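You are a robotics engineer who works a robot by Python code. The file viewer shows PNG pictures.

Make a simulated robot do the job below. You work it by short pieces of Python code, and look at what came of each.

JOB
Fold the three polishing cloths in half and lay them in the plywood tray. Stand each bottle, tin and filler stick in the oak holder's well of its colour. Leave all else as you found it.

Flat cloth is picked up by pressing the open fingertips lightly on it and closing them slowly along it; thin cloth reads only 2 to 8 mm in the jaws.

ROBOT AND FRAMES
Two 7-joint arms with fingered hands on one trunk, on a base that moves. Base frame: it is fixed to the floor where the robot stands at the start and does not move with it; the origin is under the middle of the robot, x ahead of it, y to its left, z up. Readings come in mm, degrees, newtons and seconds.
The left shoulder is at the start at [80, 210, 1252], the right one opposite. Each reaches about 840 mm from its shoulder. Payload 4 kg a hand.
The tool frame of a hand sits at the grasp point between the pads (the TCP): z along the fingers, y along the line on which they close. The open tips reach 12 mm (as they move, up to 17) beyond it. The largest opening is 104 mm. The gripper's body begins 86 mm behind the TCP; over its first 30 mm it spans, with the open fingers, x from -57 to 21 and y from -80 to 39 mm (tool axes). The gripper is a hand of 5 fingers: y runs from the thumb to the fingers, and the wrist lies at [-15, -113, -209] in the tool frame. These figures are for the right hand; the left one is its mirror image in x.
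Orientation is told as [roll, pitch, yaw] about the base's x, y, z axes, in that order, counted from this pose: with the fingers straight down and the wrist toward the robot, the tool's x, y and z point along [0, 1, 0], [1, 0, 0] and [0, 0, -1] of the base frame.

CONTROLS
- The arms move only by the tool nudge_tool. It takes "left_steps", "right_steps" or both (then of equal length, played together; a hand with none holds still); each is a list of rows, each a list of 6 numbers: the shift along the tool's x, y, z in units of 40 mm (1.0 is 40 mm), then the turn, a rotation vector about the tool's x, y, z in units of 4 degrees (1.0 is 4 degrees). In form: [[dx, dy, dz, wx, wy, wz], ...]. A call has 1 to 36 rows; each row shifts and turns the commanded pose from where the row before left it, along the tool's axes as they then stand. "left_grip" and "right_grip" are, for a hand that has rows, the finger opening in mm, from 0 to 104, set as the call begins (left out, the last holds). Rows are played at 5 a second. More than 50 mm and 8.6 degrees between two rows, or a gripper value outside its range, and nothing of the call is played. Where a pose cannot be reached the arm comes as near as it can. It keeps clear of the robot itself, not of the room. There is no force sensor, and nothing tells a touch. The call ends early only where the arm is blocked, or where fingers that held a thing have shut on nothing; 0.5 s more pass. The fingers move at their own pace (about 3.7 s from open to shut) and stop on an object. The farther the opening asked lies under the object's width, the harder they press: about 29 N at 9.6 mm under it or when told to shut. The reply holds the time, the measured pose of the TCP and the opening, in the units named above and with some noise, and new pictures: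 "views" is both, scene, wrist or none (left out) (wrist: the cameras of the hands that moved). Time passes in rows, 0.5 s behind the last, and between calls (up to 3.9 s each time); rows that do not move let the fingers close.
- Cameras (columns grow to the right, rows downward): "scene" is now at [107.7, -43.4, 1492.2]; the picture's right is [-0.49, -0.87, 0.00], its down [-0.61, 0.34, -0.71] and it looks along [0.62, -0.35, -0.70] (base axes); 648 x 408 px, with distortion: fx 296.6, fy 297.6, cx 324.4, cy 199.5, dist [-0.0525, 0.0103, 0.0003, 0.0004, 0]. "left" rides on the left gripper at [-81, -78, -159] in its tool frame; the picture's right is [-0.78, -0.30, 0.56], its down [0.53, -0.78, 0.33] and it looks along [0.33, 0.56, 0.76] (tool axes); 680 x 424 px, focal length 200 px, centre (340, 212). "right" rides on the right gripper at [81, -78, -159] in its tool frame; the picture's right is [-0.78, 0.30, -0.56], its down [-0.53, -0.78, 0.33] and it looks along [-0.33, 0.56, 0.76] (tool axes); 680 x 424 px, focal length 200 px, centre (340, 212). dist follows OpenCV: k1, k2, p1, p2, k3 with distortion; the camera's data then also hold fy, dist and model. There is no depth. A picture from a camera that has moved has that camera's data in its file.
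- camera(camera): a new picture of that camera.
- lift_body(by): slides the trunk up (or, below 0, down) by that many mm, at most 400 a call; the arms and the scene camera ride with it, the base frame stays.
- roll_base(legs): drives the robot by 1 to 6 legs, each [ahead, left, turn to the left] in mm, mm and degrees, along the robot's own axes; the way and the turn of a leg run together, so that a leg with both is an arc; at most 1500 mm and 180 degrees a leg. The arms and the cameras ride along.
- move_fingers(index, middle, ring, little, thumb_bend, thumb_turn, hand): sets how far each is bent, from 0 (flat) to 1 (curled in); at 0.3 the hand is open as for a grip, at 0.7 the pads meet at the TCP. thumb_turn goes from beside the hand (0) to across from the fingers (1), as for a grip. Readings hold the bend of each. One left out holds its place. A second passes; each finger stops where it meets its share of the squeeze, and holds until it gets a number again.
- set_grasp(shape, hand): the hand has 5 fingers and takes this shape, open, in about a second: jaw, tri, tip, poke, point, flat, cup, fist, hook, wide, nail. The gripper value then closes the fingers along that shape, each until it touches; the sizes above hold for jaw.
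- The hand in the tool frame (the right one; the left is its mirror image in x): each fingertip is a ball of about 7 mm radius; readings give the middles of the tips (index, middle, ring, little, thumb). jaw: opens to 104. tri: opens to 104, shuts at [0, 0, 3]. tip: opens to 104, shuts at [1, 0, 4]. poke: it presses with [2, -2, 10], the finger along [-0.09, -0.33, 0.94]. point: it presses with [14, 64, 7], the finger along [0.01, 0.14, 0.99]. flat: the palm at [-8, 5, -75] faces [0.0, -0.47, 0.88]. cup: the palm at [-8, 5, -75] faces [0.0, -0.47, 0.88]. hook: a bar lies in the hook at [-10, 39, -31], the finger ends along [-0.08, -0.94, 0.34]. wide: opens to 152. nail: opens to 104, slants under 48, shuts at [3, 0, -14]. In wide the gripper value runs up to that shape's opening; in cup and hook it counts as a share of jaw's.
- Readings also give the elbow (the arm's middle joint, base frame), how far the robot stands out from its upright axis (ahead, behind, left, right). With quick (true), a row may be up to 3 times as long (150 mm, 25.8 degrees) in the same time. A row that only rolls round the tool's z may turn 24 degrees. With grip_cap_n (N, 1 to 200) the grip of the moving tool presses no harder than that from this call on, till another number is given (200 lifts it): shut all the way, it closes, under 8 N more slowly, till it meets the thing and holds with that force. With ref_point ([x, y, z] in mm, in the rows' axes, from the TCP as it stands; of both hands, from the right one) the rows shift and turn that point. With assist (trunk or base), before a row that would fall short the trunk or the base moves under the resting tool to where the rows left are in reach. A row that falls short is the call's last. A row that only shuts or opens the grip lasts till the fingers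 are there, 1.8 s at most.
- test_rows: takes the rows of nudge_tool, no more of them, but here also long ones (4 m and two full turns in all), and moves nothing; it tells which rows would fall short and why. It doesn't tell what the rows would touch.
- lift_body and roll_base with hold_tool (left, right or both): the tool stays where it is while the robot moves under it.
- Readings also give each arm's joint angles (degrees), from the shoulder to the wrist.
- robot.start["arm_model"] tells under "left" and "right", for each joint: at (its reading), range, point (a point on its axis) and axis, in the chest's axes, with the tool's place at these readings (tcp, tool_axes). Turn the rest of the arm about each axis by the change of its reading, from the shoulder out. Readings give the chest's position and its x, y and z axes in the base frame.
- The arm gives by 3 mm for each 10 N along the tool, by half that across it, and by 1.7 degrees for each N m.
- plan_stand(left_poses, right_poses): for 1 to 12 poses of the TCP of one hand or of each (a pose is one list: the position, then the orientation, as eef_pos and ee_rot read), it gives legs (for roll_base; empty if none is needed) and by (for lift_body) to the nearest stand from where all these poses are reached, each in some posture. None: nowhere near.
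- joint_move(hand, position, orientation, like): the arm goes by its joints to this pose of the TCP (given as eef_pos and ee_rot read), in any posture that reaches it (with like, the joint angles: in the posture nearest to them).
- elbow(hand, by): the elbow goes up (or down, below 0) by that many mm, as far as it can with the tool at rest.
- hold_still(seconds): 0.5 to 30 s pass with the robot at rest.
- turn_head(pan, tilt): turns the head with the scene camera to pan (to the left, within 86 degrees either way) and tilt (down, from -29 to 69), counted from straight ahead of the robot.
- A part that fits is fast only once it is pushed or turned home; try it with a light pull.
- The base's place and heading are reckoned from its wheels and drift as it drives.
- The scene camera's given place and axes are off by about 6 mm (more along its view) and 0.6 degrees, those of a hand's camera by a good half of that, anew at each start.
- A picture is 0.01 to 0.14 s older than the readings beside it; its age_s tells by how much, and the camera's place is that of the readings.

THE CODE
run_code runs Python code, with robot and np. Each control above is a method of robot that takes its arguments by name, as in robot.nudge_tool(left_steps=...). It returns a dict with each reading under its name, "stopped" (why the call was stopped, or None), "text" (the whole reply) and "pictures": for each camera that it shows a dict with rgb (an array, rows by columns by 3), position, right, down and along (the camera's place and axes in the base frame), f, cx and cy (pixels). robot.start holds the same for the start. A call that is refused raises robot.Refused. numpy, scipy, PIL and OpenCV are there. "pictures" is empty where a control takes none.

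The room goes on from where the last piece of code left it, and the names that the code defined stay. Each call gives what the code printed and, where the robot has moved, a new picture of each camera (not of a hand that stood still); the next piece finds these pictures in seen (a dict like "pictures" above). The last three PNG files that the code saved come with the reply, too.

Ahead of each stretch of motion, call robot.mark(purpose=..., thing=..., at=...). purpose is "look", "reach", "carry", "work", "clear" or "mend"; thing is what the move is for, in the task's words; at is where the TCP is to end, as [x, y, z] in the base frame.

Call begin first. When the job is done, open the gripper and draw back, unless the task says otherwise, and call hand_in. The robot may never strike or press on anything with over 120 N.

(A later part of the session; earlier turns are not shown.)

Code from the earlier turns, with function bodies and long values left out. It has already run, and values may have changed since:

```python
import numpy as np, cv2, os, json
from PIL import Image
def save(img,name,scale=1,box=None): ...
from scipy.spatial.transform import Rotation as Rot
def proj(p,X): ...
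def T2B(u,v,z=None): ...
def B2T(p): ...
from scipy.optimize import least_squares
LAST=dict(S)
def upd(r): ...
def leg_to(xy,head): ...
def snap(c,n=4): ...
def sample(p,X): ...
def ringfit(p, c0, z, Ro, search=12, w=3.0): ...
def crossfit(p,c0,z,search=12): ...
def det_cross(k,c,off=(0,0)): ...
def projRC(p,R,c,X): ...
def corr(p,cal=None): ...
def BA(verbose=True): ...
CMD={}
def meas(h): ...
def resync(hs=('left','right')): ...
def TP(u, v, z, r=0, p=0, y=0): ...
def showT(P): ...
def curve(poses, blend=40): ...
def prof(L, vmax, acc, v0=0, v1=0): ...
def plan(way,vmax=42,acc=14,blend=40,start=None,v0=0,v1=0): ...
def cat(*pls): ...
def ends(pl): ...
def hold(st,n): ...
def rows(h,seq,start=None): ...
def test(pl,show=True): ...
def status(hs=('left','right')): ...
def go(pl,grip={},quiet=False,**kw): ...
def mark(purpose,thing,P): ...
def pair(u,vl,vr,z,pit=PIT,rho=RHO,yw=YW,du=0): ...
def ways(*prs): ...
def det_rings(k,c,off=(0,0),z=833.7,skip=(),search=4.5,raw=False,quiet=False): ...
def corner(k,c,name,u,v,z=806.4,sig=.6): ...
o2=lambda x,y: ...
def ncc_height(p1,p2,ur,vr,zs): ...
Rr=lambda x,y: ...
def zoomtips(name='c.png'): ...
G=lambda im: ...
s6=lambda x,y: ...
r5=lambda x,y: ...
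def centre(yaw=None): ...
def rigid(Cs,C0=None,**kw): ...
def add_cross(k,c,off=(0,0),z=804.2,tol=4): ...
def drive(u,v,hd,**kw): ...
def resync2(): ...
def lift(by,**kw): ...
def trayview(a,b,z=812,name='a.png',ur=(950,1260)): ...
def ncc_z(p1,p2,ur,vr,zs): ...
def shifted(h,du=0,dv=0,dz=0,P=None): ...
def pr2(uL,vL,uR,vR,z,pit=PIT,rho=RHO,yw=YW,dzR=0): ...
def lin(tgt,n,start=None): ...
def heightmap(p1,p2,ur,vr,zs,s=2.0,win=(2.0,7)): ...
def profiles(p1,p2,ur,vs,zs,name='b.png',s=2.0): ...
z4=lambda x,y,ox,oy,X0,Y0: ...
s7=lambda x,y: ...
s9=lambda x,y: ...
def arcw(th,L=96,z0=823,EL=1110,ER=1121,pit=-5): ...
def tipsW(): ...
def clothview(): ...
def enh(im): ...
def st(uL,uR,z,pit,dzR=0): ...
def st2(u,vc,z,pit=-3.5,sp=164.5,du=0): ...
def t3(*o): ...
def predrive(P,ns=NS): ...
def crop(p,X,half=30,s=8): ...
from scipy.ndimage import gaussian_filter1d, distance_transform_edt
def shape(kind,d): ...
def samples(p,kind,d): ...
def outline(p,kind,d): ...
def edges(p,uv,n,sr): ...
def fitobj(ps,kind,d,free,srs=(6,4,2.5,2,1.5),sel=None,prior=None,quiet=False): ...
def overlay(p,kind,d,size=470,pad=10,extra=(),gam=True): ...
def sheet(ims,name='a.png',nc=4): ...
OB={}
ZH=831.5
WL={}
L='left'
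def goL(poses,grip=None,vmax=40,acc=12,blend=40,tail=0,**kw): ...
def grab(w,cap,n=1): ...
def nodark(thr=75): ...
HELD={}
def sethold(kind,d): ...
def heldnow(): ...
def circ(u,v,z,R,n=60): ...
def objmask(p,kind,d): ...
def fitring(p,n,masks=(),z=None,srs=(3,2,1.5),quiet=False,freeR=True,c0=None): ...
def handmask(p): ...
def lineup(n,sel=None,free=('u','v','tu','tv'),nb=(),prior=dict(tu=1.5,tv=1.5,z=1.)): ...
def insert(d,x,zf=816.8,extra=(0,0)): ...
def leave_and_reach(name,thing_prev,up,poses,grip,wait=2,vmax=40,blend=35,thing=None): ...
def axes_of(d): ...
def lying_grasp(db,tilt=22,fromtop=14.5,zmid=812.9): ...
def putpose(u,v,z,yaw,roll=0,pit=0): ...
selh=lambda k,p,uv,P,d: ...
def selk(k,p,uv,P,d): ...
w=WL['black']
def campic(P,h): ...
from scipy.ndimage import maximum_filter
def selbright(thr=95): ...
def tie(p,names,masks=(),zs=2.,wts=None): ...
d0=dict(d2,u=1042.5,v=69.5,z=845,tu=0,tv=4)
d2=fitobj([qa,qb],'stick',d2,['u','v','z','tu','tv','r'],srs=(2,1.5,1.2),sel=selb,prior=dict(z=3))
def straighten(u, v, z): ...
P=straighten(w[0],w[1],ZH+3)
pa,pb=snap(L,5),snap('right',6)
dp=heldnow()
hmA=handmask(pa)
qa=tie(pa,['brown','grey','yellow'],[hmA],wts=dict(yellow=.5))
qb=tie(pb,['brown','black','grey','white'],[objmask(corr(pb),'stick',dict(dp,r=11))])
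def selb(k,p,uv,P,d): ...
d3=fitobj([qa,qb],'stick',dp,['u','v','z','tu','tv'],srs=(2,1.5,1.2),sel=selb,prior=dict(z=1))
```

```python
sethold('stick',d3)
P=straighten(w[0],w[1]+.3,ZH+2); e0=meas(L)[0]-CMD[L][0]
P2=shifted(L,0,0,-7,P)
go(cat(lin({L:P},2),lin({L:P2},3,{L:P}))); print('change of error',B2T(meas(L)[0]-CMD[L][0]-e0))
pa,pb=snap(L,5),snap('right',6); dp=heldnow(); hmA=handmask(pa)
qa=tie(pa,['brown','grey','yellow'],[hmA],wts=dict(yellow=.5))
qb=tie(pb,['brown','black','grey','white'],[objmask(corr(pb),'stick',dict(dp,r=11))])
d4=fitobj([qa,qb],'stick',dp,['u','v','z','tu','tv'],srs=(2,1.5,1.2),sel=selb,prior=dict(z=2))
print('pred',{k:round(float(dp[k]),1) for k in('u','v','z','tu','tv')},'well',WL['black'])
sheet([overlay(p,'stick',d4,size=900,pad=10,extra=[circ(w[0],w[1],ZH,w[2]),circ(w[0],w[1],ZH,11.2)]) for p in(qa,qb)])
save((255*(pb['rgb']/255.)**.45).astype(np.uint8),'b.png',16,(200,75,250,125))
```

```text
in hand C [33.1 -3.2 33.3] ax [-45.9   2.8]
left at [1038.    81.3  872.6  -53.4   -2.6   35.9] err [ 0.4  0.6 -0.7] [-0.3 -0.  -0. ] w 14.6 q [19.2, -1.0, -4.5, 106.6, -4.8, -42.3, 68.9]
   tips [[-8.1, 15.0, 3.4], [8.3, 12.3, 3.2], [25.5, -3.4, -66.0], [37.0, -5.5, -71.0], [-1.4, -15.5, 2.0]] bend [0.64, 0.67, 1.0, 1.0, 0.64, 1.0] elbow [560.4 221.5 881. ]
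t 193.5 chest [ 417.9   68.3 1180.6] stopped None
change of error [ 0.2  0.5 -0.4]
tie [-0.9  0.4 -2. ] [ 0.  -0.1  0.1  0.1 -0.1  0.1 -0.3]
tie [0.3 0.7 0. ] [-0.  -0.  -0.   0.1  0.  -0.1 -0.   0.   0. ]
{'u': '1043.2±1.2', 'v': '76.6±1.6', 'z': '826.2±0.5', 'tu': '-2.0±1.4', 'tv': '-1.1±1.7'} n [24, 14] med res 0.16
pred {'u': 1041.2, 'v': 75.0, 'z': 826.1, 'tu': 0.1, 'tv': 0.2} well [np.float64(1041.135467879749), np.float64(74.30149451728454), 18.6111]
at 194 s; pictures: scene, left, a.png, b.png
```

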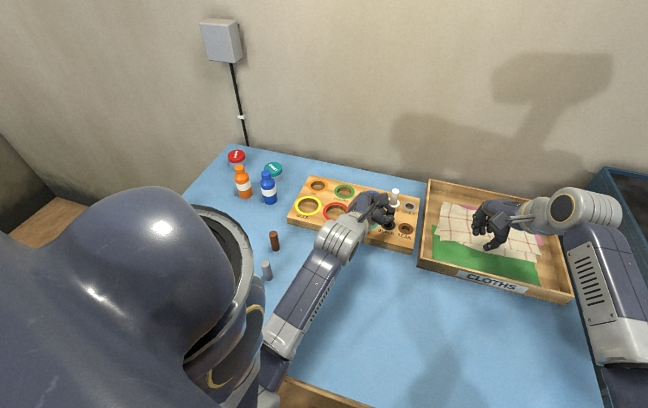

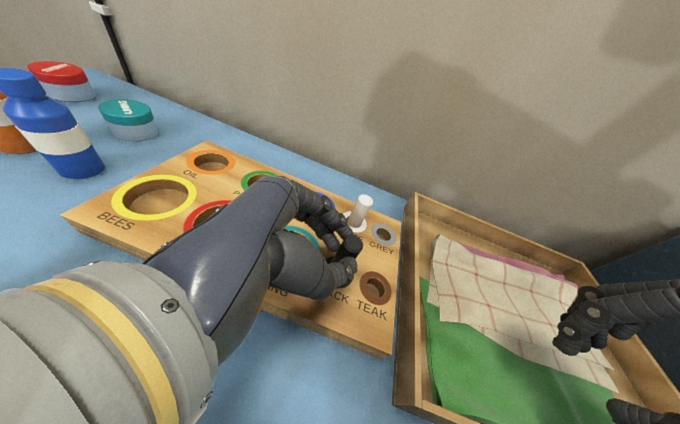

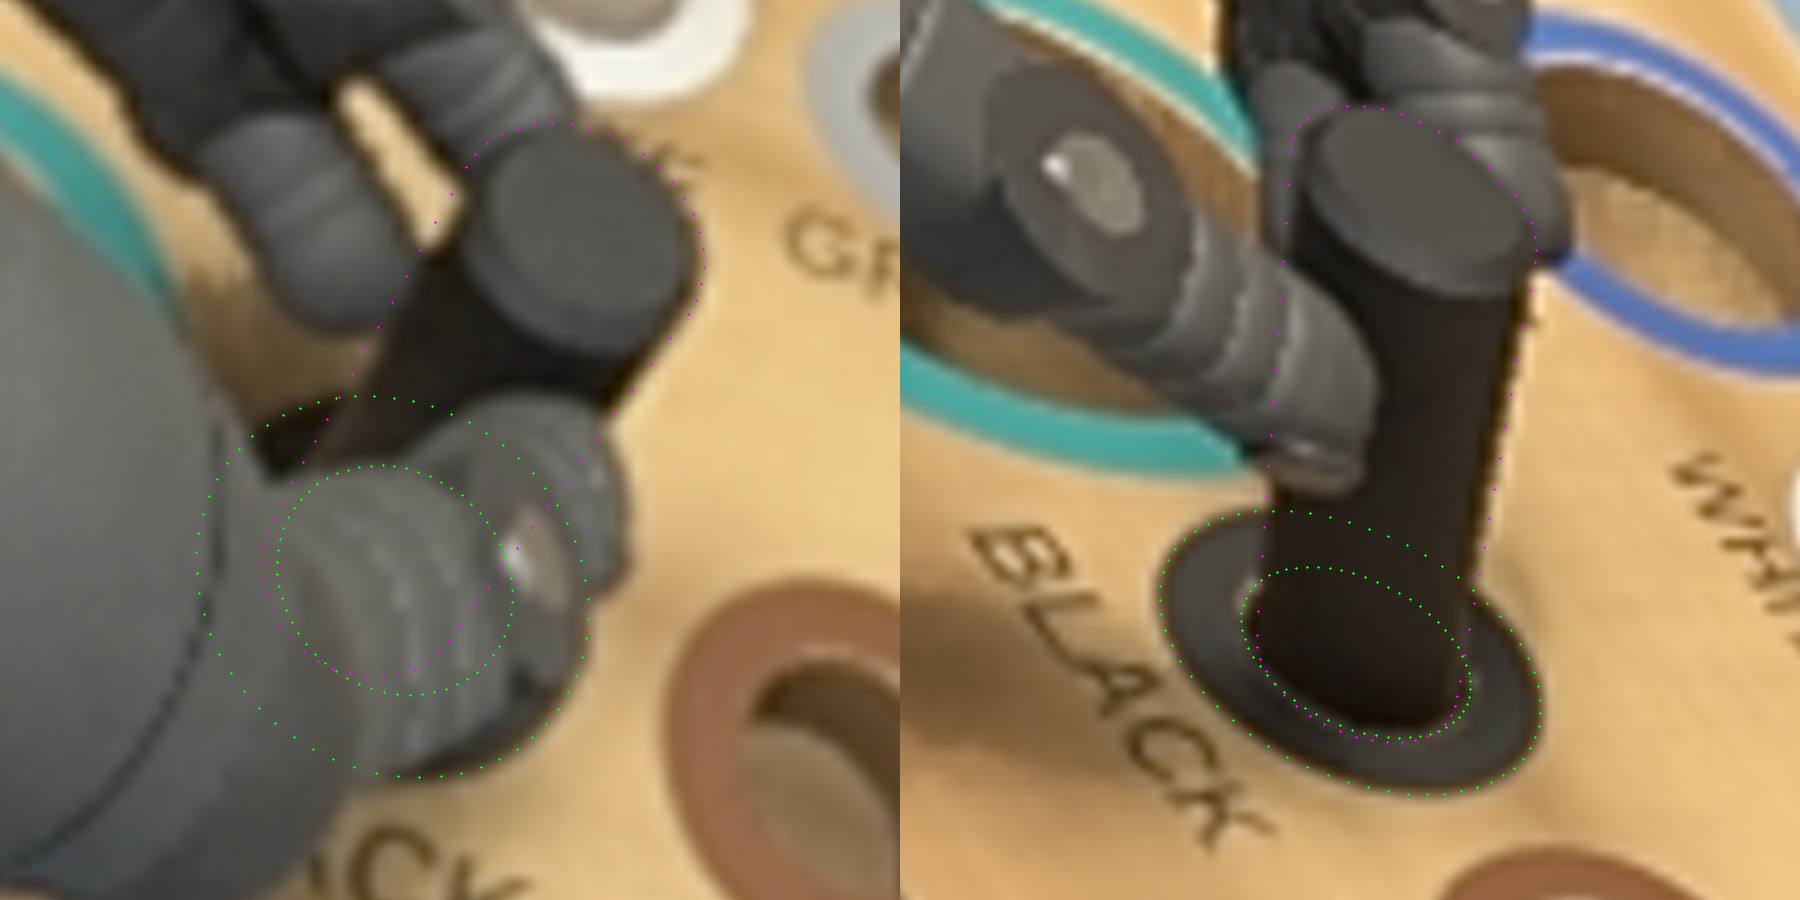

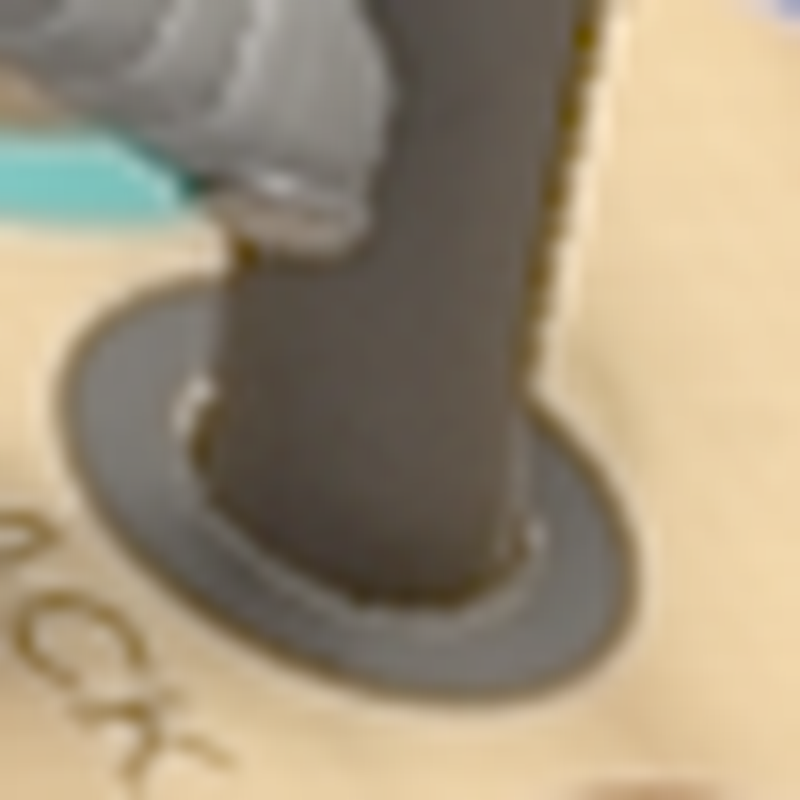

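```python
e0=meas(L)[0]-CMD[L][0]
go(lin({L:shifted(L,-.3,-.4,-9.5)},2)); print('change of error',B2T(meas(L)[0]-CMD[L][0]-e0))
def hover_to(P,first,thing_prev,thing,grip,wait=3,via=(),vmax=34,blend=25,final=None):
    pl=cat(hold({L:CMD[L]},wait),plan({L:[first,*via,P]},vmax=vmax,acc=7,blend=blend))
    assert test(pl,show=False), test(pl)
    n=wait+next(i for i,q in enumerate(pl[L][wait:]) if np.linalg.norm(q[0]-CMD[L][0])>.5*np.linalg.norm(first[0]-CMD[L][0]))
    mark('reach',thing,final or P); return go(pl,{L:grip})
d=OB['grey']
back=(CMD[L][0]-28*CMD[L][1][:,2]+[0,0,32],CMD[L][1])
hover_to(TP(d['u'],d['v'],897,0,0,8),back,'black filler stick','grey filler stick',36,via=[TP(d['u']+25,d['v']-25,922,-5,0,10)],final=TP(d['u'],d['v'],853.5))
def look_item(n,kind,sel=None,free=('u','v')):
    p=snap(L,5); hm=distance_transform_edt(~handmask(p))
    s=lambda k,p,uv,P,d:(hm[np.clip(uv[:,1].astype(int),0,423),np.clip(uv[:,0].astype(int),0,679)]>1)&(sel(k,p,uv,P,d) if sel else True)
    d=fitobj([p],kind,OB[n],list(free),srs=(4,2.5,2,1.5),sel=s); print('was',round(OB[n]['u'],1),round(OB[n]['v'],1)); OB[n]=d
    return p,overlay(p,kind,d,size=700,pad=25)
p0,im=look_item('grey','stick')
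pb=snap('right',4); sheet([im,cv2.resize(G(pb['rgb'][20:170,180:330]),(700,700),interpolation=cv2.INTER_CUBIC)])
```

```text
left at [1037.7   80.3  863.7  -53.4   -2.6   35.9] err [ 0.4  0.  -0.1] [-0.3 -0.  -0. ] w 13.6 q [19.1, -1.6, -4.5, 105.3, -5.3, -40.4, 69.4]
   tips [[-8.8, 15.0, 4.8], [8.3, 12.3, 3.2], [25.5, -3.4, -66.0], [37.0, -5.5, -71.0], [0.0, -14.3, 2.3]] bend [0.63, 0.67, 1.0, 1.0, 0.64, 1.0] elbow [556.9 222.1 881. ]
t 194.4 chest [ 417.9   68.2 1180.6] stopped None
change of error [ 0.  -0.6  0.6]
left at [819.4 311.2 896.4  -0.2  -0.1   7.9] err [ 0.2  0.3 -0.6] [-0.2 -0.1 -0.1] w 37.4 q [42.7, -6.8, 23.4, 139.8, 20.2, -99.2, -19.5]
   tips [[-8.6, 25.1, 3.8], [8.2, 25.1, 2.7], [24.8, -7.0, -55.3], [36.1, -8.2, -61.4], [1.3, -26.7, 2.1]] bend [0.56, 0.57, 0.95, 0.96, 0.55, 1.0] elbow [534.3 195.3 885. ]
t 199.4 chest [ 417.4   68.5 1180.6] stopped None
{'u': '819.3±0.2', 'v': '310.5±0.2'} n [72] med res 0.19
was 819.1 310.9
at 199 s; pictures: scene, left, a.png
```

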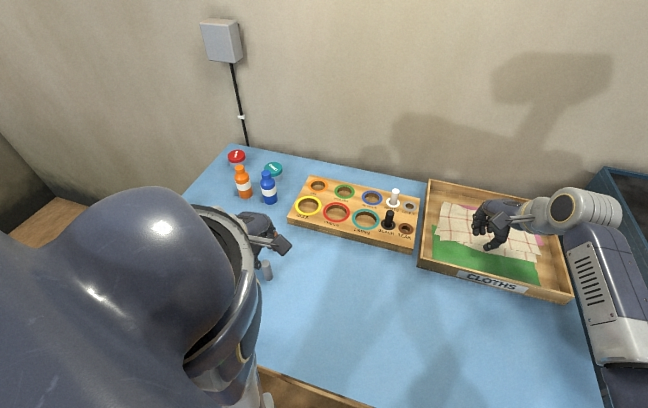

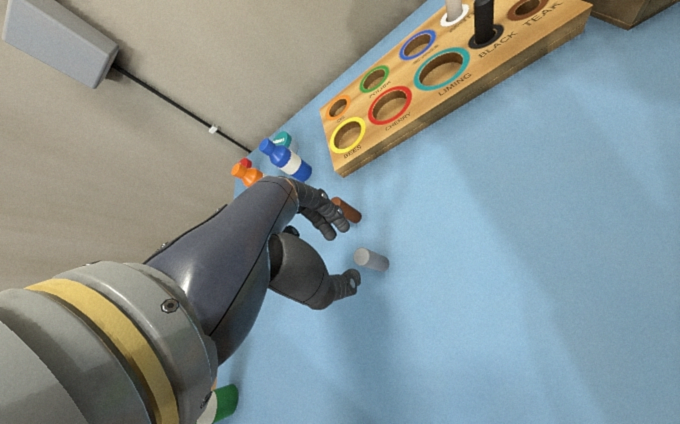

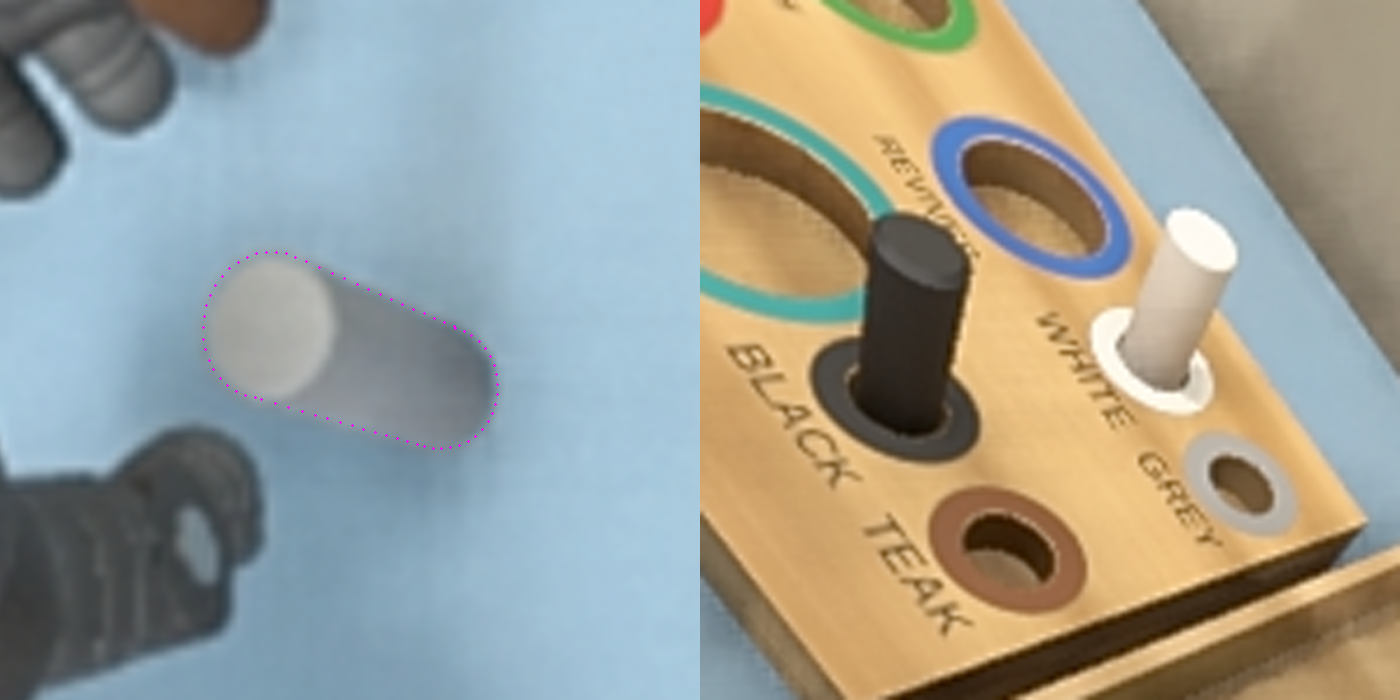

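```python
def pick(n,kind,zt,yaw,wd,cap,thing,pit=0,roll=0,rows_=5,sel=None,prior=dict(tu=2,tv=2)):
    d=OB[n]; g=TP(d['u'],d['v'],zt,roll,pit,yaw); e=meas(L)[0]-CMD[L][0]; g=(g[0]-.6*e,g[1])
    mark('reach',thing,g); goL([g],vmax=14,acc=6,quiet=True)
    grab(wd,cap,rows_)
    p=snap(L,5); hm=distance_transform_edt(~handmask(p))
    s=lambda k,p,uv,P,d:(hm[np.clip(uv[:,1].astype(int),0,423),np.clip(uv[:,0].astype(int),0,679)]>0)&(sel(k,p,uv,P,d) if sel else True)
    d1=fitobj([p],kind,dict(d,tu=0,tv=0),['u','v','tu','tv'],srs=(3,2,1.5),sel=s,prior=prior)
    sethold(kind,d1); sheet([overlay(p,kind,d,size=600,pad=20),overlay(p,kind,d1,size=600,pad=20)],'b.png'); return p,d1
p1,d1=pick('grey','stick',853.5,6,12,10,'grey filler stick')
if LAST['left_grip_width']>10 and abs(d1['tu'])<5 and abs(d1['tv'])<5:
    w=WL['grey']; mark('carry','grey filler stick',putpose(w[0],w[1],ZH-15,-20))
    goL([shifted(L,2,-4,50),putpose(1005,105,908,-12),putpose(w[0]-3,w[1],900,-20),putpose(w[0],w[1],ZH+6,-20)],vmax=30,acc=6,blend=[35,50,30])
    p2,d2,x2=lineup('grey',nb=('brown',))
```

```text
left at [819.  310.  853.4  -0.2   0.2   6.2] err [-0.1 -0.4 -0.5] [-0.2  0.2  0.2] w 14.3 q [45.2, -15.8, 19.3, 134.9, 21.8, -86.2, -22.7]
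   tips [[-8.6, 11.6, 4.2], [9.8, 12.1, 2.4], [25.0, -5.7, -64.2], [35.8, -6.4, -70.5], [-0.1, -16.1, 2.0]] bend [0.65, 0.66, 1.0, 1.0, 0.63, 1.0] elbow [491.6 180.7 897. ]
t 203.0 chest [ 417.4   68.5 1180.4] stopped None
{'u': '818.5±0.2', 'v': '311.5±0.2', 'tu': '0.6±0.8', 'tv': '-0.1±0.6'} n [36] med res 0.12
in hand C [ 1.8 -0.2 51.9] ax [-0.4  0.4]
left at [1124.8   28.4  889.3   -0.6   -0.6  -20.1] err [ 0.8  0.4 -0.1] [-0.3 -0.1 -0.1] w 12.9 q [13.4, 43.7, -3.4, 72.4, 4.1, -78.3, -1.3]
   tips [[-8.3, 12.0, 3.7], [8.9, 11.5, 4.4], [24.6, -5.8, -60.3], [35.9, -7.1, -65.9], [-0.1, -17.4, 2.8]] bend [0.66, 0.66, 0.98, 0.99, 0.63, 1.0] elbow [771.3 168.  950. ]
t 208.0 chest [ 418.8   67.9 1180.4] stopped None
{'u': '1124.3±0.3', 'v': '27.3±0.3', 'tu': '-0.2±0.5', 'tv': '2.5±0.4'} n [38] med res 0.13
pred {'u': np.float64(1125.5), 'v': np.float64(29.5), 'z': np.float64(837.4), 'tu': np.float64(-0.1), 'tv': np.float64(0.3)}
ring grey [1124.5   29.1] d [-0.1 -0.2  0.5] n 39 res 0.03
ring brown [1041.6   28.3] d [-0.  -0.1  0.5] n 60 res 0.04
offset well-object [0.2 1.8]
at 208 s; pictures: scene, left, b.png, a.png
```

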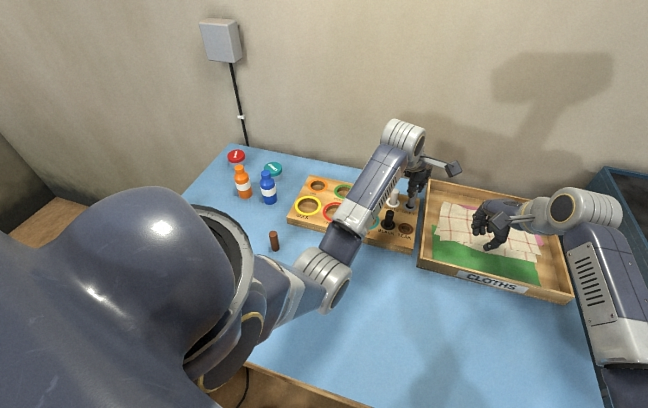

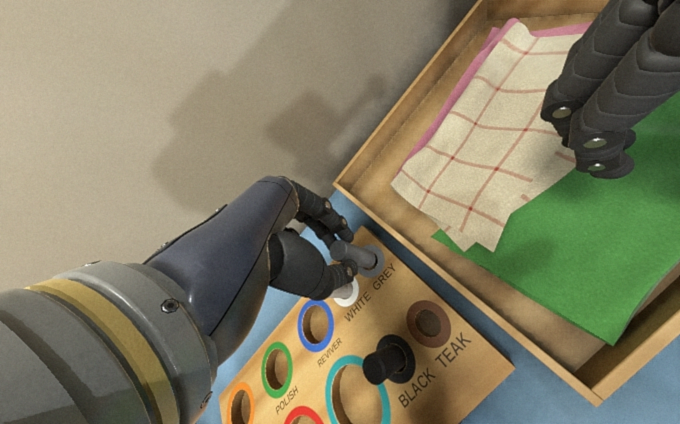

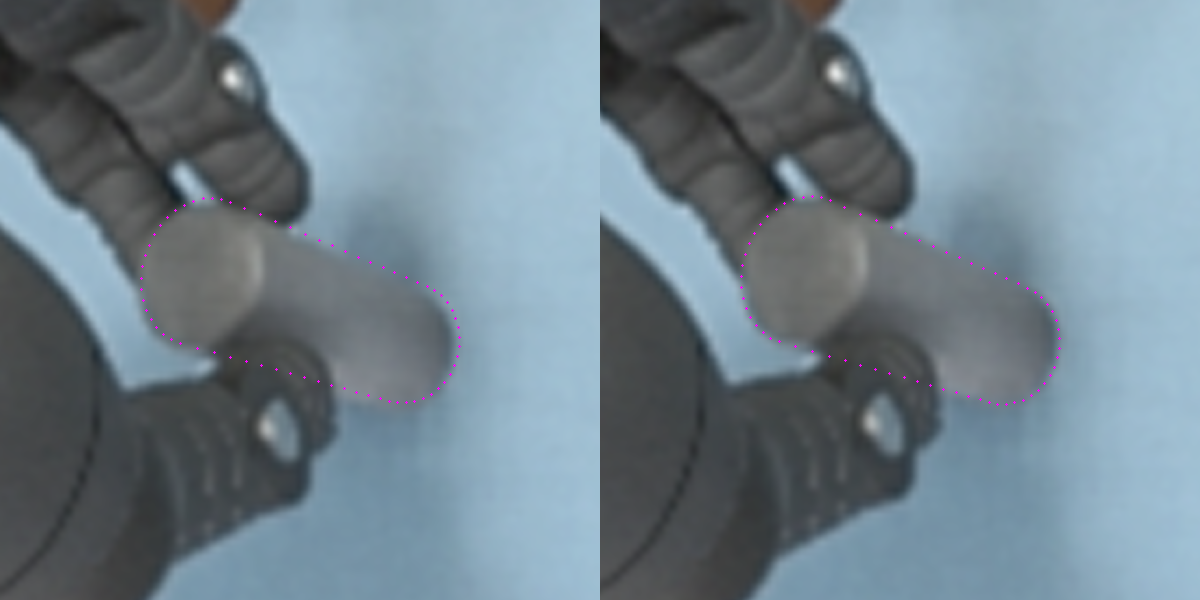

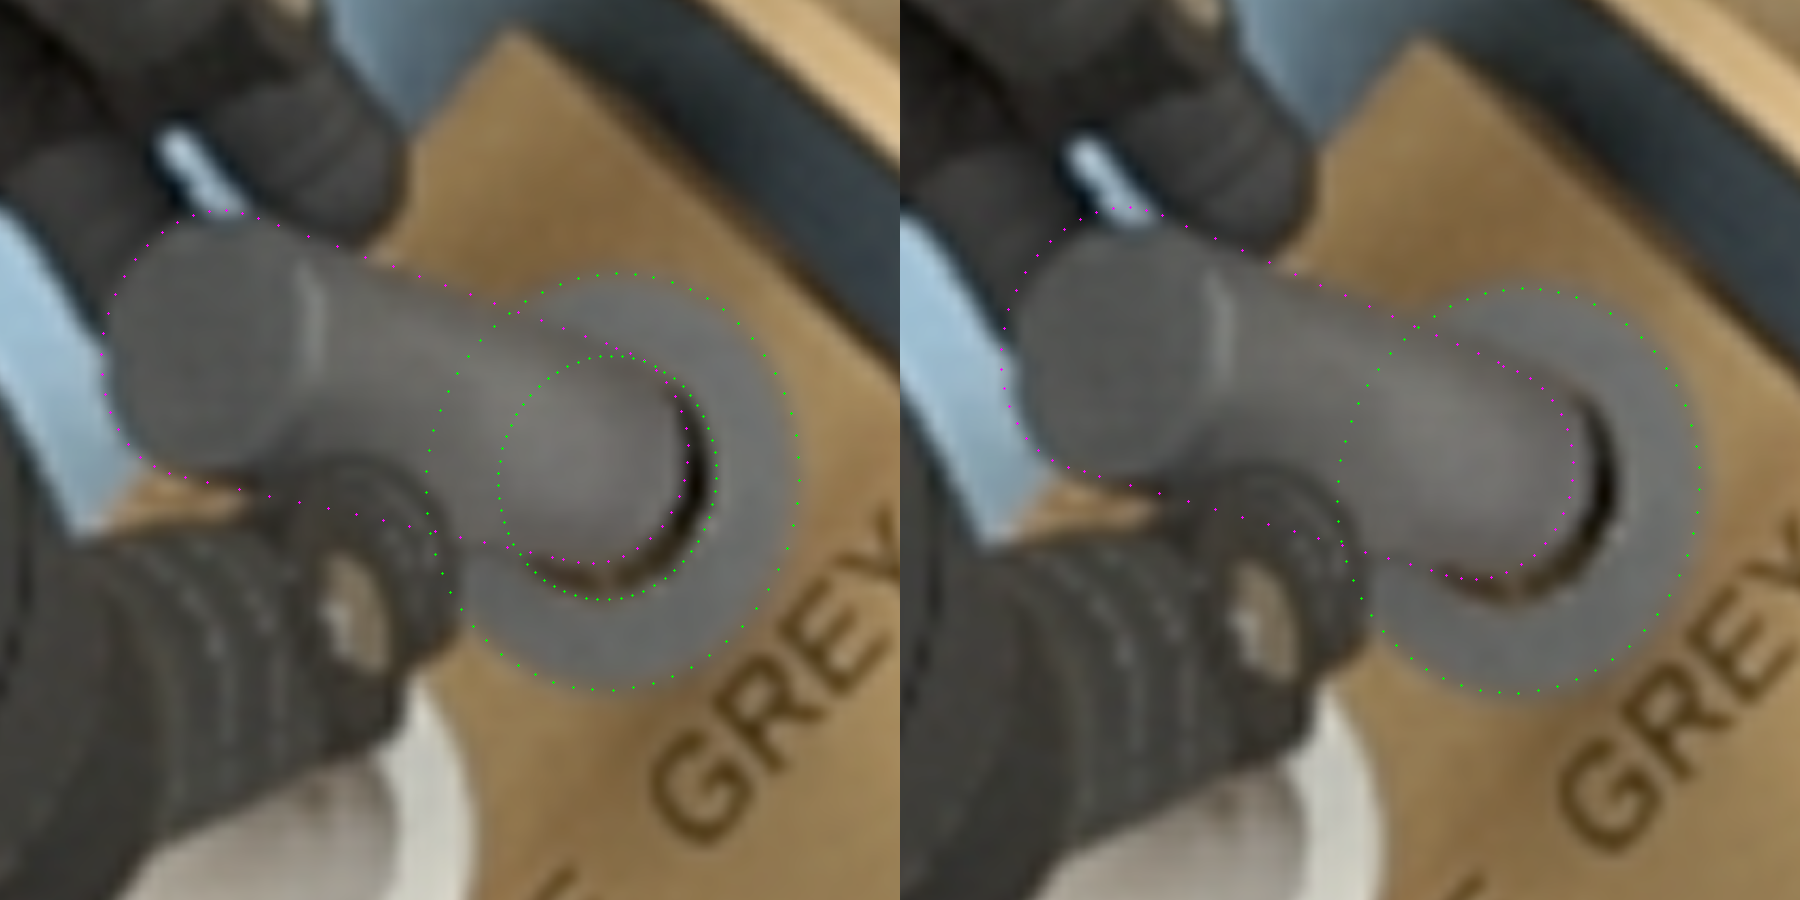

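```python
def lineup2(n,pa,d,x,ringsR,sel=None,free=('u','v','z','tu','tv'),prior=dict(z=1.5,tu=3,tv=3),cams=('right',),selR=None):
    kind=HELD['kind']; qa=dict(pa); qa['position']=np.array(pa['position'])+T2B(WL[n][0]-x[0],WL[n][1]-x[1],0)
    d=dict(d,u=d['u']+WL[n][0]-x[0],v=d['v']+WL[n][1]-x[1]); ps=[qa]
    for c in cams:
        pb=snap(c,6); ps.append(tie(pb,ringsR,[objmask(corr(pb),kind,d)],zs=1))
    hm=distance_transform_edt(~handmask(pa))
    def s(k,p,uv,P,d):
        if k==0: return (hm[np.clip(uv[:,1].astype(int),0,423),np.clip(uv[:,0].astype(int),0,679)]>0)&(sel(k,p,uv,P,d) if sel else True)
        return selR(k,p,uv,P,d) if selR else P[:,2]<d['z']+.7*d['h']
    d=fitobj(ps,kind,d,list(free),srs=(2.5,2,1.5),sel=s,prior=prior); w=WL[n]; Rh={'stick':11.2,'bottle':20.9,'tin':27.9}[kind]
    sheet([overlay(p,kind,d,size=1800//max(2,len(ps)),pad=8,extra=[circ(w[0],w[1],ZH,w[2]),circ(w[0],w[1],ZH,Rh)]) for p in ps])
    print('offset well-object',np.round(np.array(w[:2])-[d['u'],d['v']],1)); return d,np.array(w)
d3,x3=lineup2('grey',p2,d2,x2,['grey','brown'])
```

```text
tie [ 0.3  0.7 -0.2] [ 0.1 -0.1 -0.   0.1 -0. ]
{'u': '1123.1±0.5', 'v': '27.1±0.3', 'z': '840.3±0.7', 'tu': '-1.0±0.7', 'tv': '1.9±0.4'} n [40, 41] med res 0.12
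offset well-object [1.4 2.2]
at 208 s; pictures: a.png
```

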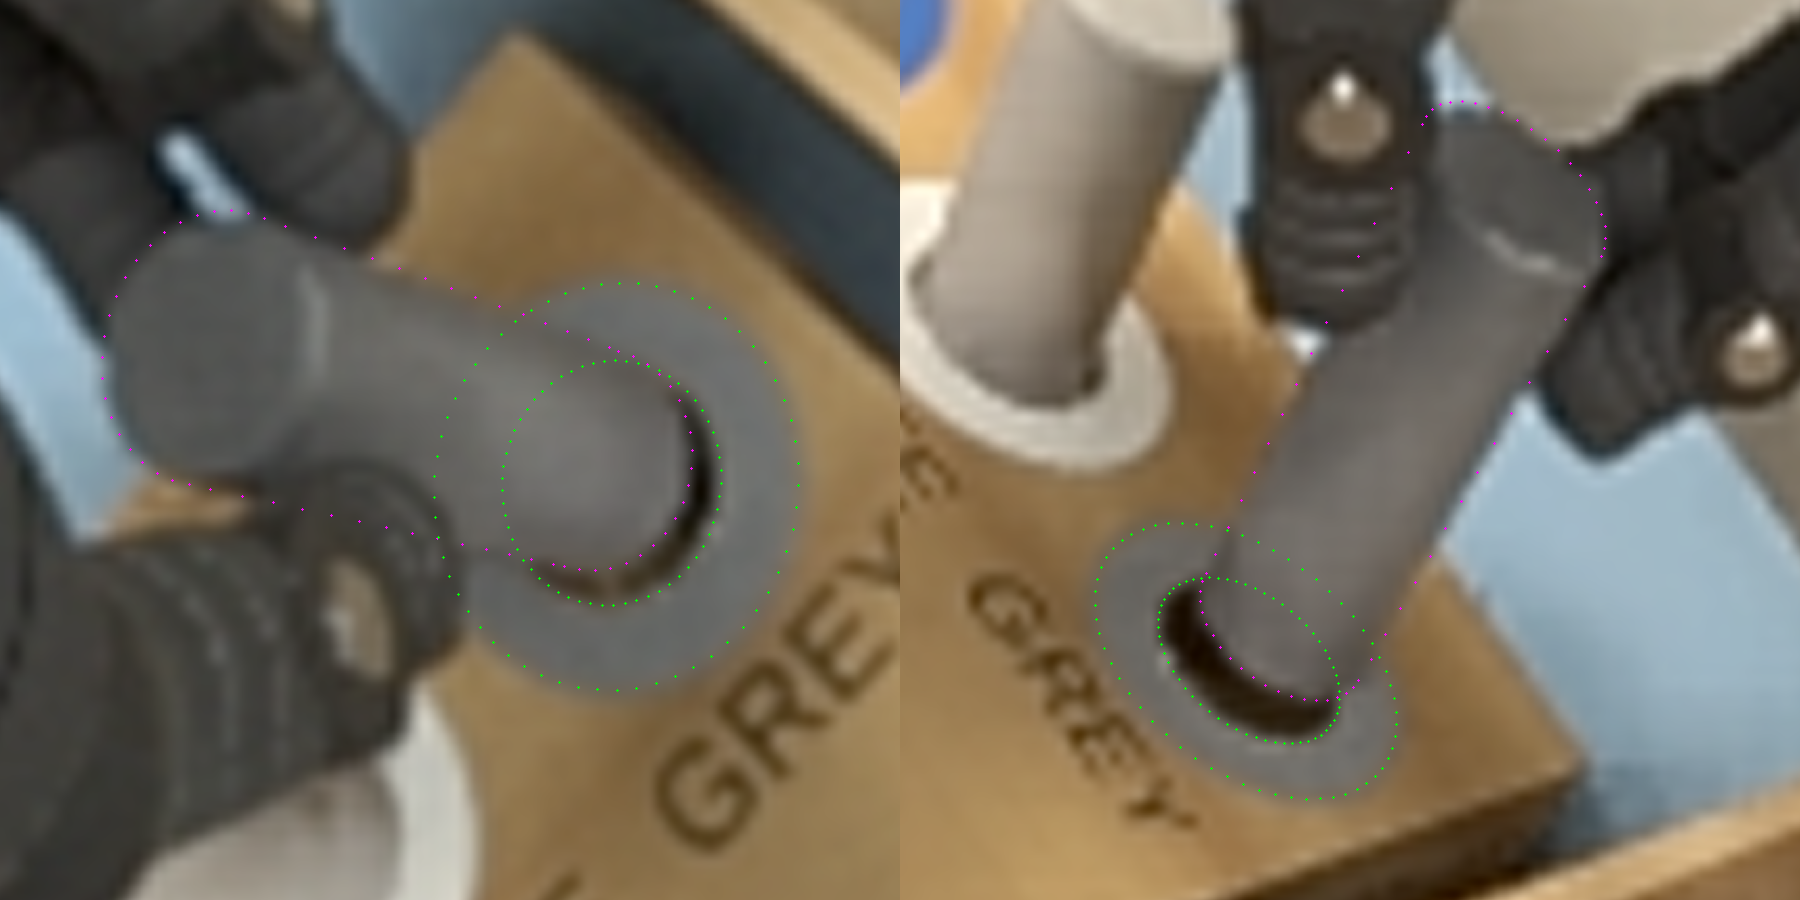

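```python
sethold('stick',d2)
p3=insert(d2,x2,extra=(.5,.2))
pb=snap('right',4); save(G(pb['rgb']),'b.png',6,(230,50,350,160))
```

```text
in hand C [-0.7 -0.6 51.9] ax [ 1.7 -0.4]
left at [1125.6   30.2  869.    -0.6   -0.6  -20.1] err [0.9 0.2 0.2] [-0.3 -0.1 -0.1] w 12.9 q [13.6, 41.9, -3.3, 71.1, 4.2, -75.2, -1.8]
   tips [[-8.3, 12.0, 3.7], [8.9, 11.5, 4.4], [24.6, -5.8, -60.3], [35.9, -7.1, -65.9], [-0.1, -17.4, 2.8]] bend [0.66, 0.66, 0.98, 0.99, 0.63, 1.0] elbow [764.2 170.6 944. ]
t 209.7 chest [ 418.8   67.9 1180.4] stopped None
change of error [ 0.1 -0.2  0.3]
pred {'u': 1125.1, 'v': 29.1, 'z': 817.1, 'tu': -0.2, 'tv': 2.5}
at 210 s; pictures: scene, left, a.png, b.png
```

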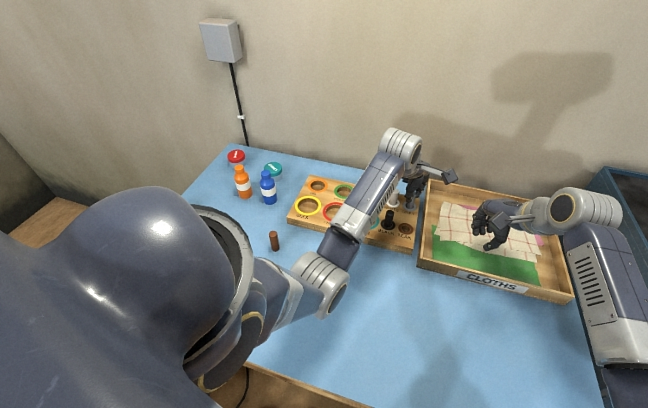

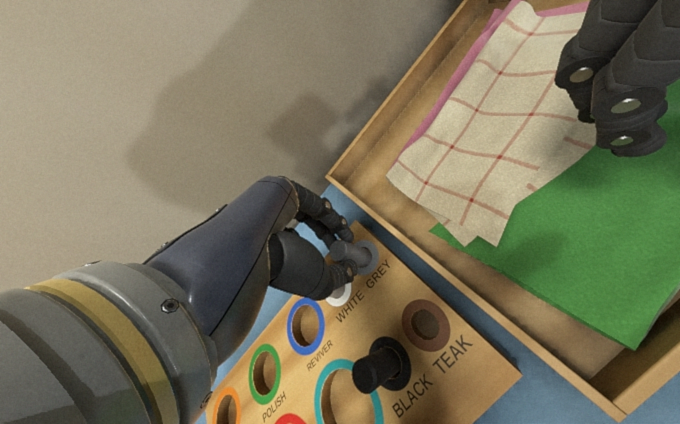

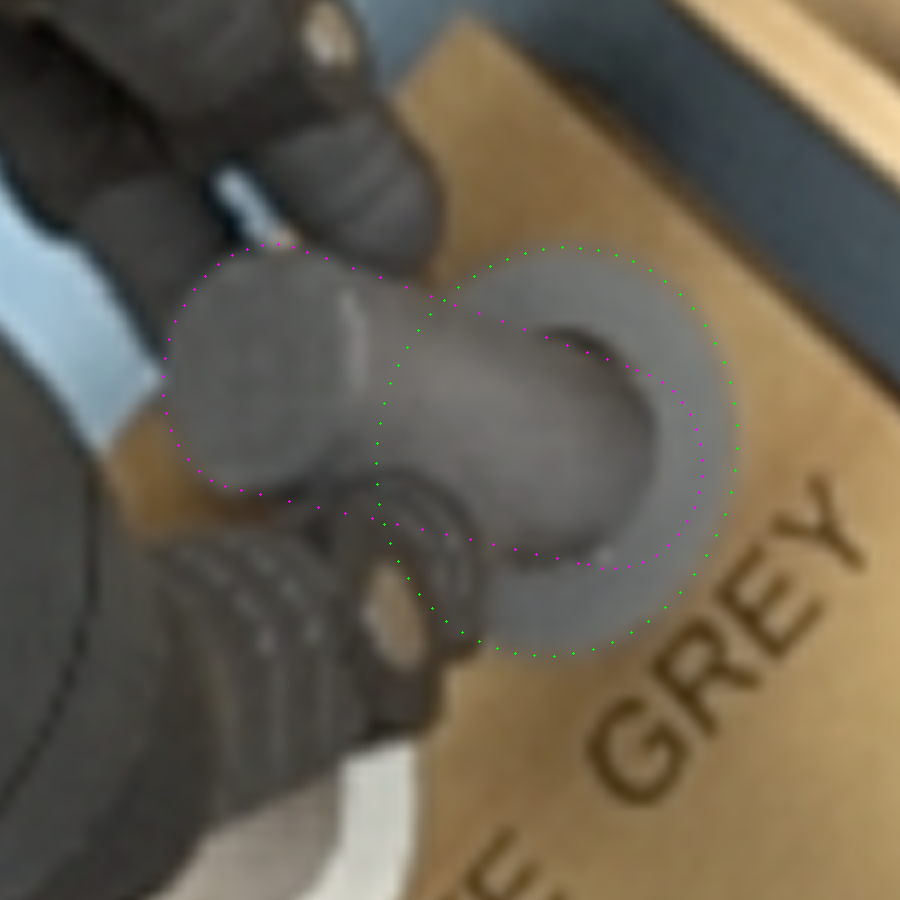

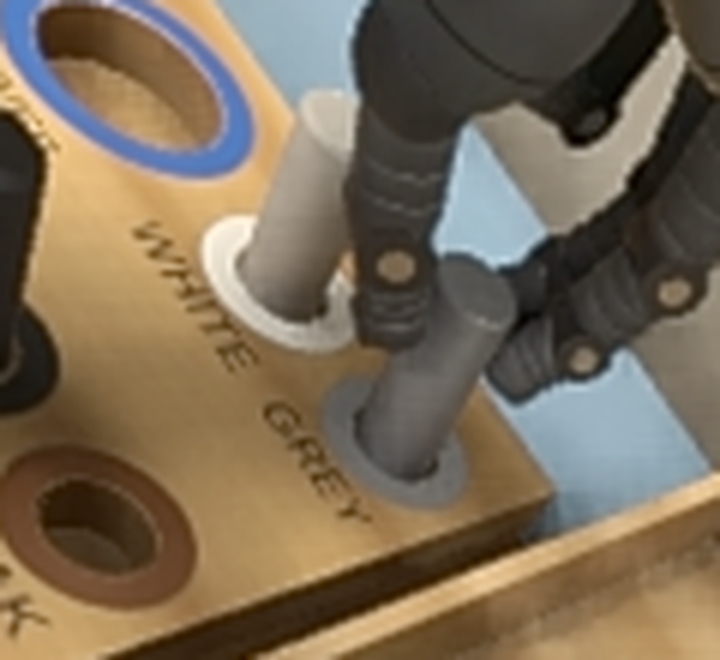

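```python
d=OB['brown']
hover_to(TP(d['u'],d['v'],897,0,0,8),shifted(L,0,0,66),'grey filler stick','brown filler stick',36,wait=3,via=[TP(d['u']+18,d['v']-24,930,0,0,6)],blend=[22,30],final=TP(d['u'],d['v'],853.5))
p0,im=look_item('brown','stick')
pb=snap('right',4); sheet([im,cv2.resize(G(pb['rgb'][20:170,180:330]),(700,700),interpolation=cv2.INTER_CUBIC)])
```

```text
left at [899.7 330.5 896.2  -0.2   0.    8.2] err [ 0.3  1.  -0.8] [-0.2 -0.   0.2] w 34.0 q [41.8, 9.8, 17.5, 125.3, 11.4, -99.9, -18.1]
   tips [[-8.5, 25.7, 4.7], [9.8, 25.2, 3.6], [25.2, -6.9, -55.7], [37.3, -7.2, -62.6], [0.4, -26.0, 2.7]] bend [0.56, 0.56, 0.95, 0.96, 0.57, 1.0] elbow [617.1 217.4 882. ]
t 215.4 chest [ 417.8   68.7 1180.4] stopped None
{'u': '898.9±0.2', 'v': '329.0±0.3'} n [72] med res 0.17
was 899.3 329.5
at 215 s; pictures: scene, left, a.png
```

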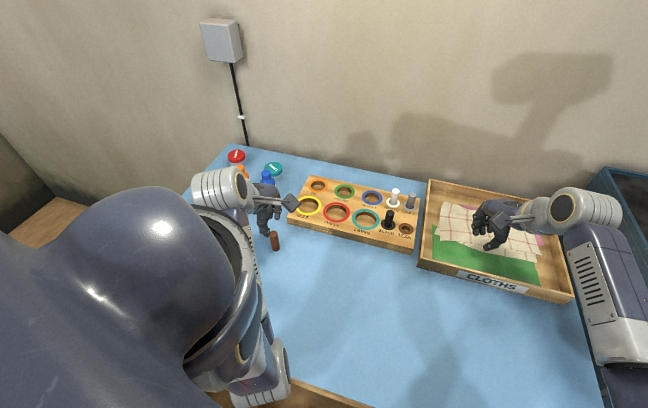

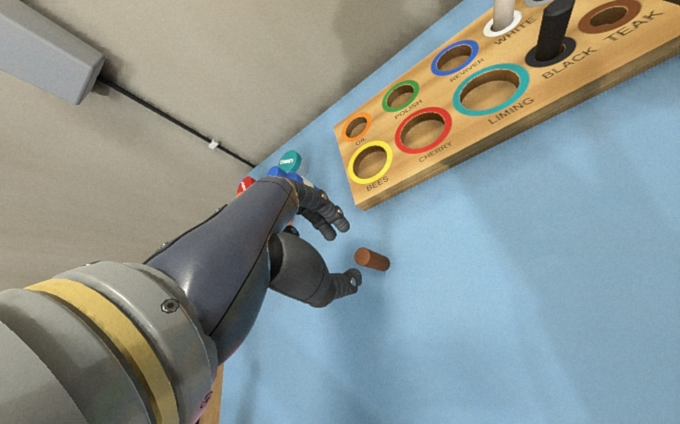

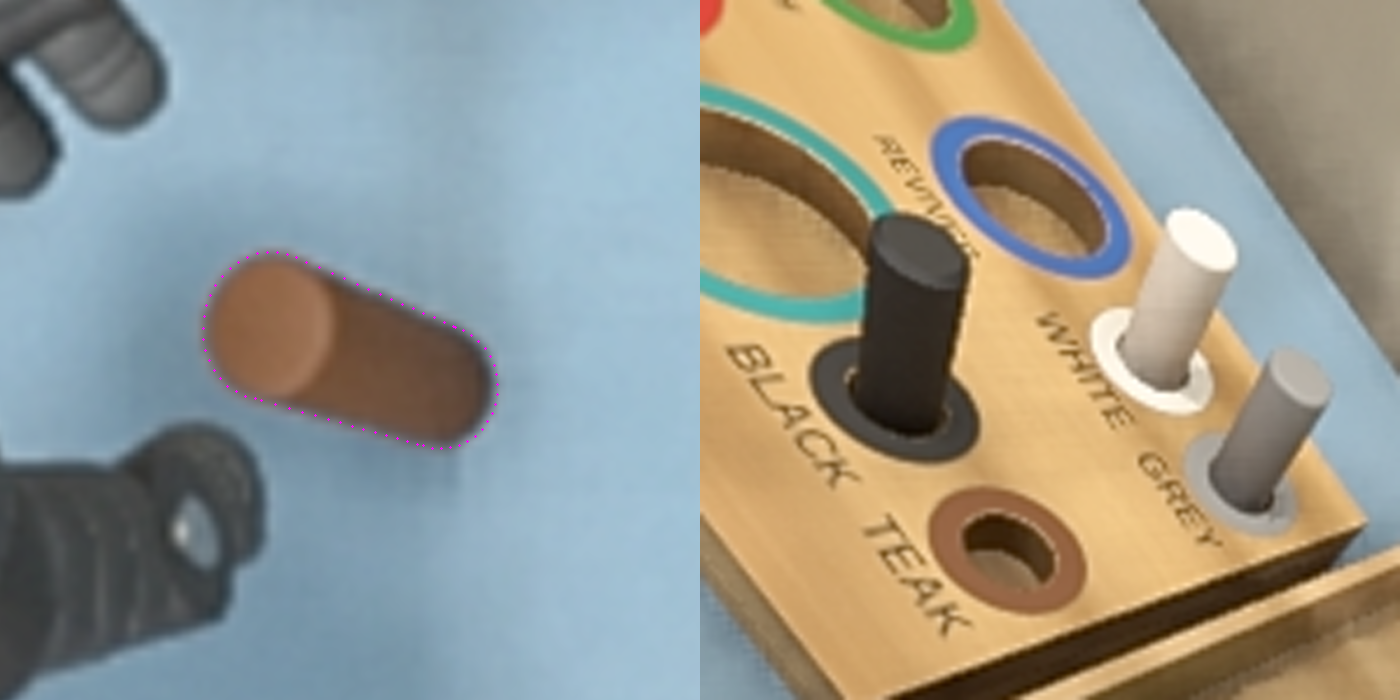

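```python
p1,d1=pick('brown','stick',853.5,5,10,10,'brown filler stick')
if LAST['left_grip_width']>10.5 and abs(d1['tu'])<5 and abs(d1['tv'])<5:
    w=WL['brown']; mark('carry','brown filler stick',putpose(w[0],w[1],ZH-15,-26))
    goL([shifted(L,2,-5,52),putpose(975,95,895,-20),putpose(w[0]-4,w[1],882,-26),putpose(w[0],w[1],ZH+6,-26)],vmax=30,acc=6,blend=[35,40,26])
    p2,d2,x2=lineup('brown'); save(np.array(Image.open('a.png')),'c.png')
    d3,x3=lineup2('brown',p2,d2,x2,['grey','brown'],free=('u','v','tu','tv'),prior=dict(tu=3,tv=3))
```

```text
left at [898.7 329.  853.5  -0.1   0.1   5. ] err [ 0.   0.6 -0.5] [-0.1  0.1  0. ] w 13.9 q [41.6, 2.5, 18.0, 121.5, 15.0, -90.1, -22.0]
   tips [[-8.8, 13.8, 4.3], [9.1, 13.0, 2.9], [24.6, -6.2, -65.0], [36.0, -6.9, -69.7], [-0.5, -14.5, 2.9]] bend [0.64, 0.66, 1.0, 1.0, 0.65, 1.0] elbow [580.6 209.3 880. ]
t 218.5 chest [ 417.7   68.5 1180.4] stopped None
{'u': '898.6±0.2', 'v': '329.3±0.2', 'tu': '1.3±0.7', 'tv': '0.1±0.6'} n [39] med res 0.05
in hand C [ 0.4  0.  52. ] ax [-0.1  1.2]
left at [1040.5   29.3  889.4   -0.5   -1.3  -25.6] err [ 0.1  0.6 -0.1] [-0.4  0.1  0.4] w 15.6 q [14.3, 30.9, -6.5, 93.4, 6.8, -85.7, -3.0]
   tips [[-7.3, 14.2, 3.2], [9.1, 13.0, 2.9], [25.1, -3.9, -65.8], [36.4, -4.3, -71.7], [-1.0, -15.5, 3.1]] bend [0.65, 0.66, 1.0, 1.0, 0.64, 1.0] elbow [717.8 185.6 913. ]
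t 222.8 chest [ 418.4   68.  1180.8] stopped None
{'u': '1042.1±0.3', 'v': '27.9±0.2', 'tu': '-0.5±1.1', 'tv': '0.9±0.4'} n [38] med res 0.12
pred {'u': np.float64(1041.6), 'v': np.float64(28.7), 'z': np.float64(837.4), 'tu': np.float64(0.1), 'tv': np.float64(0.4)}
ring brown [1041.7   28.7] d [0.1 0.2 0.4] n 39 res 0.03
offset well-object [-0.5  0.7]
tie [ 0.3  0.6 -0.1] [ 0. -0. -0.  0. -0.]
{'u': '1042.1±0.2', 'v': '27.9±0.2', 'tu': '-1.4±0.8', 'tv': '0.7±0.4'} n [40, 40] med res 0.23
offset well-object [-0.5  0.6]
at 223 s; pictures: scene, left, b.png, c.png, a.png
```

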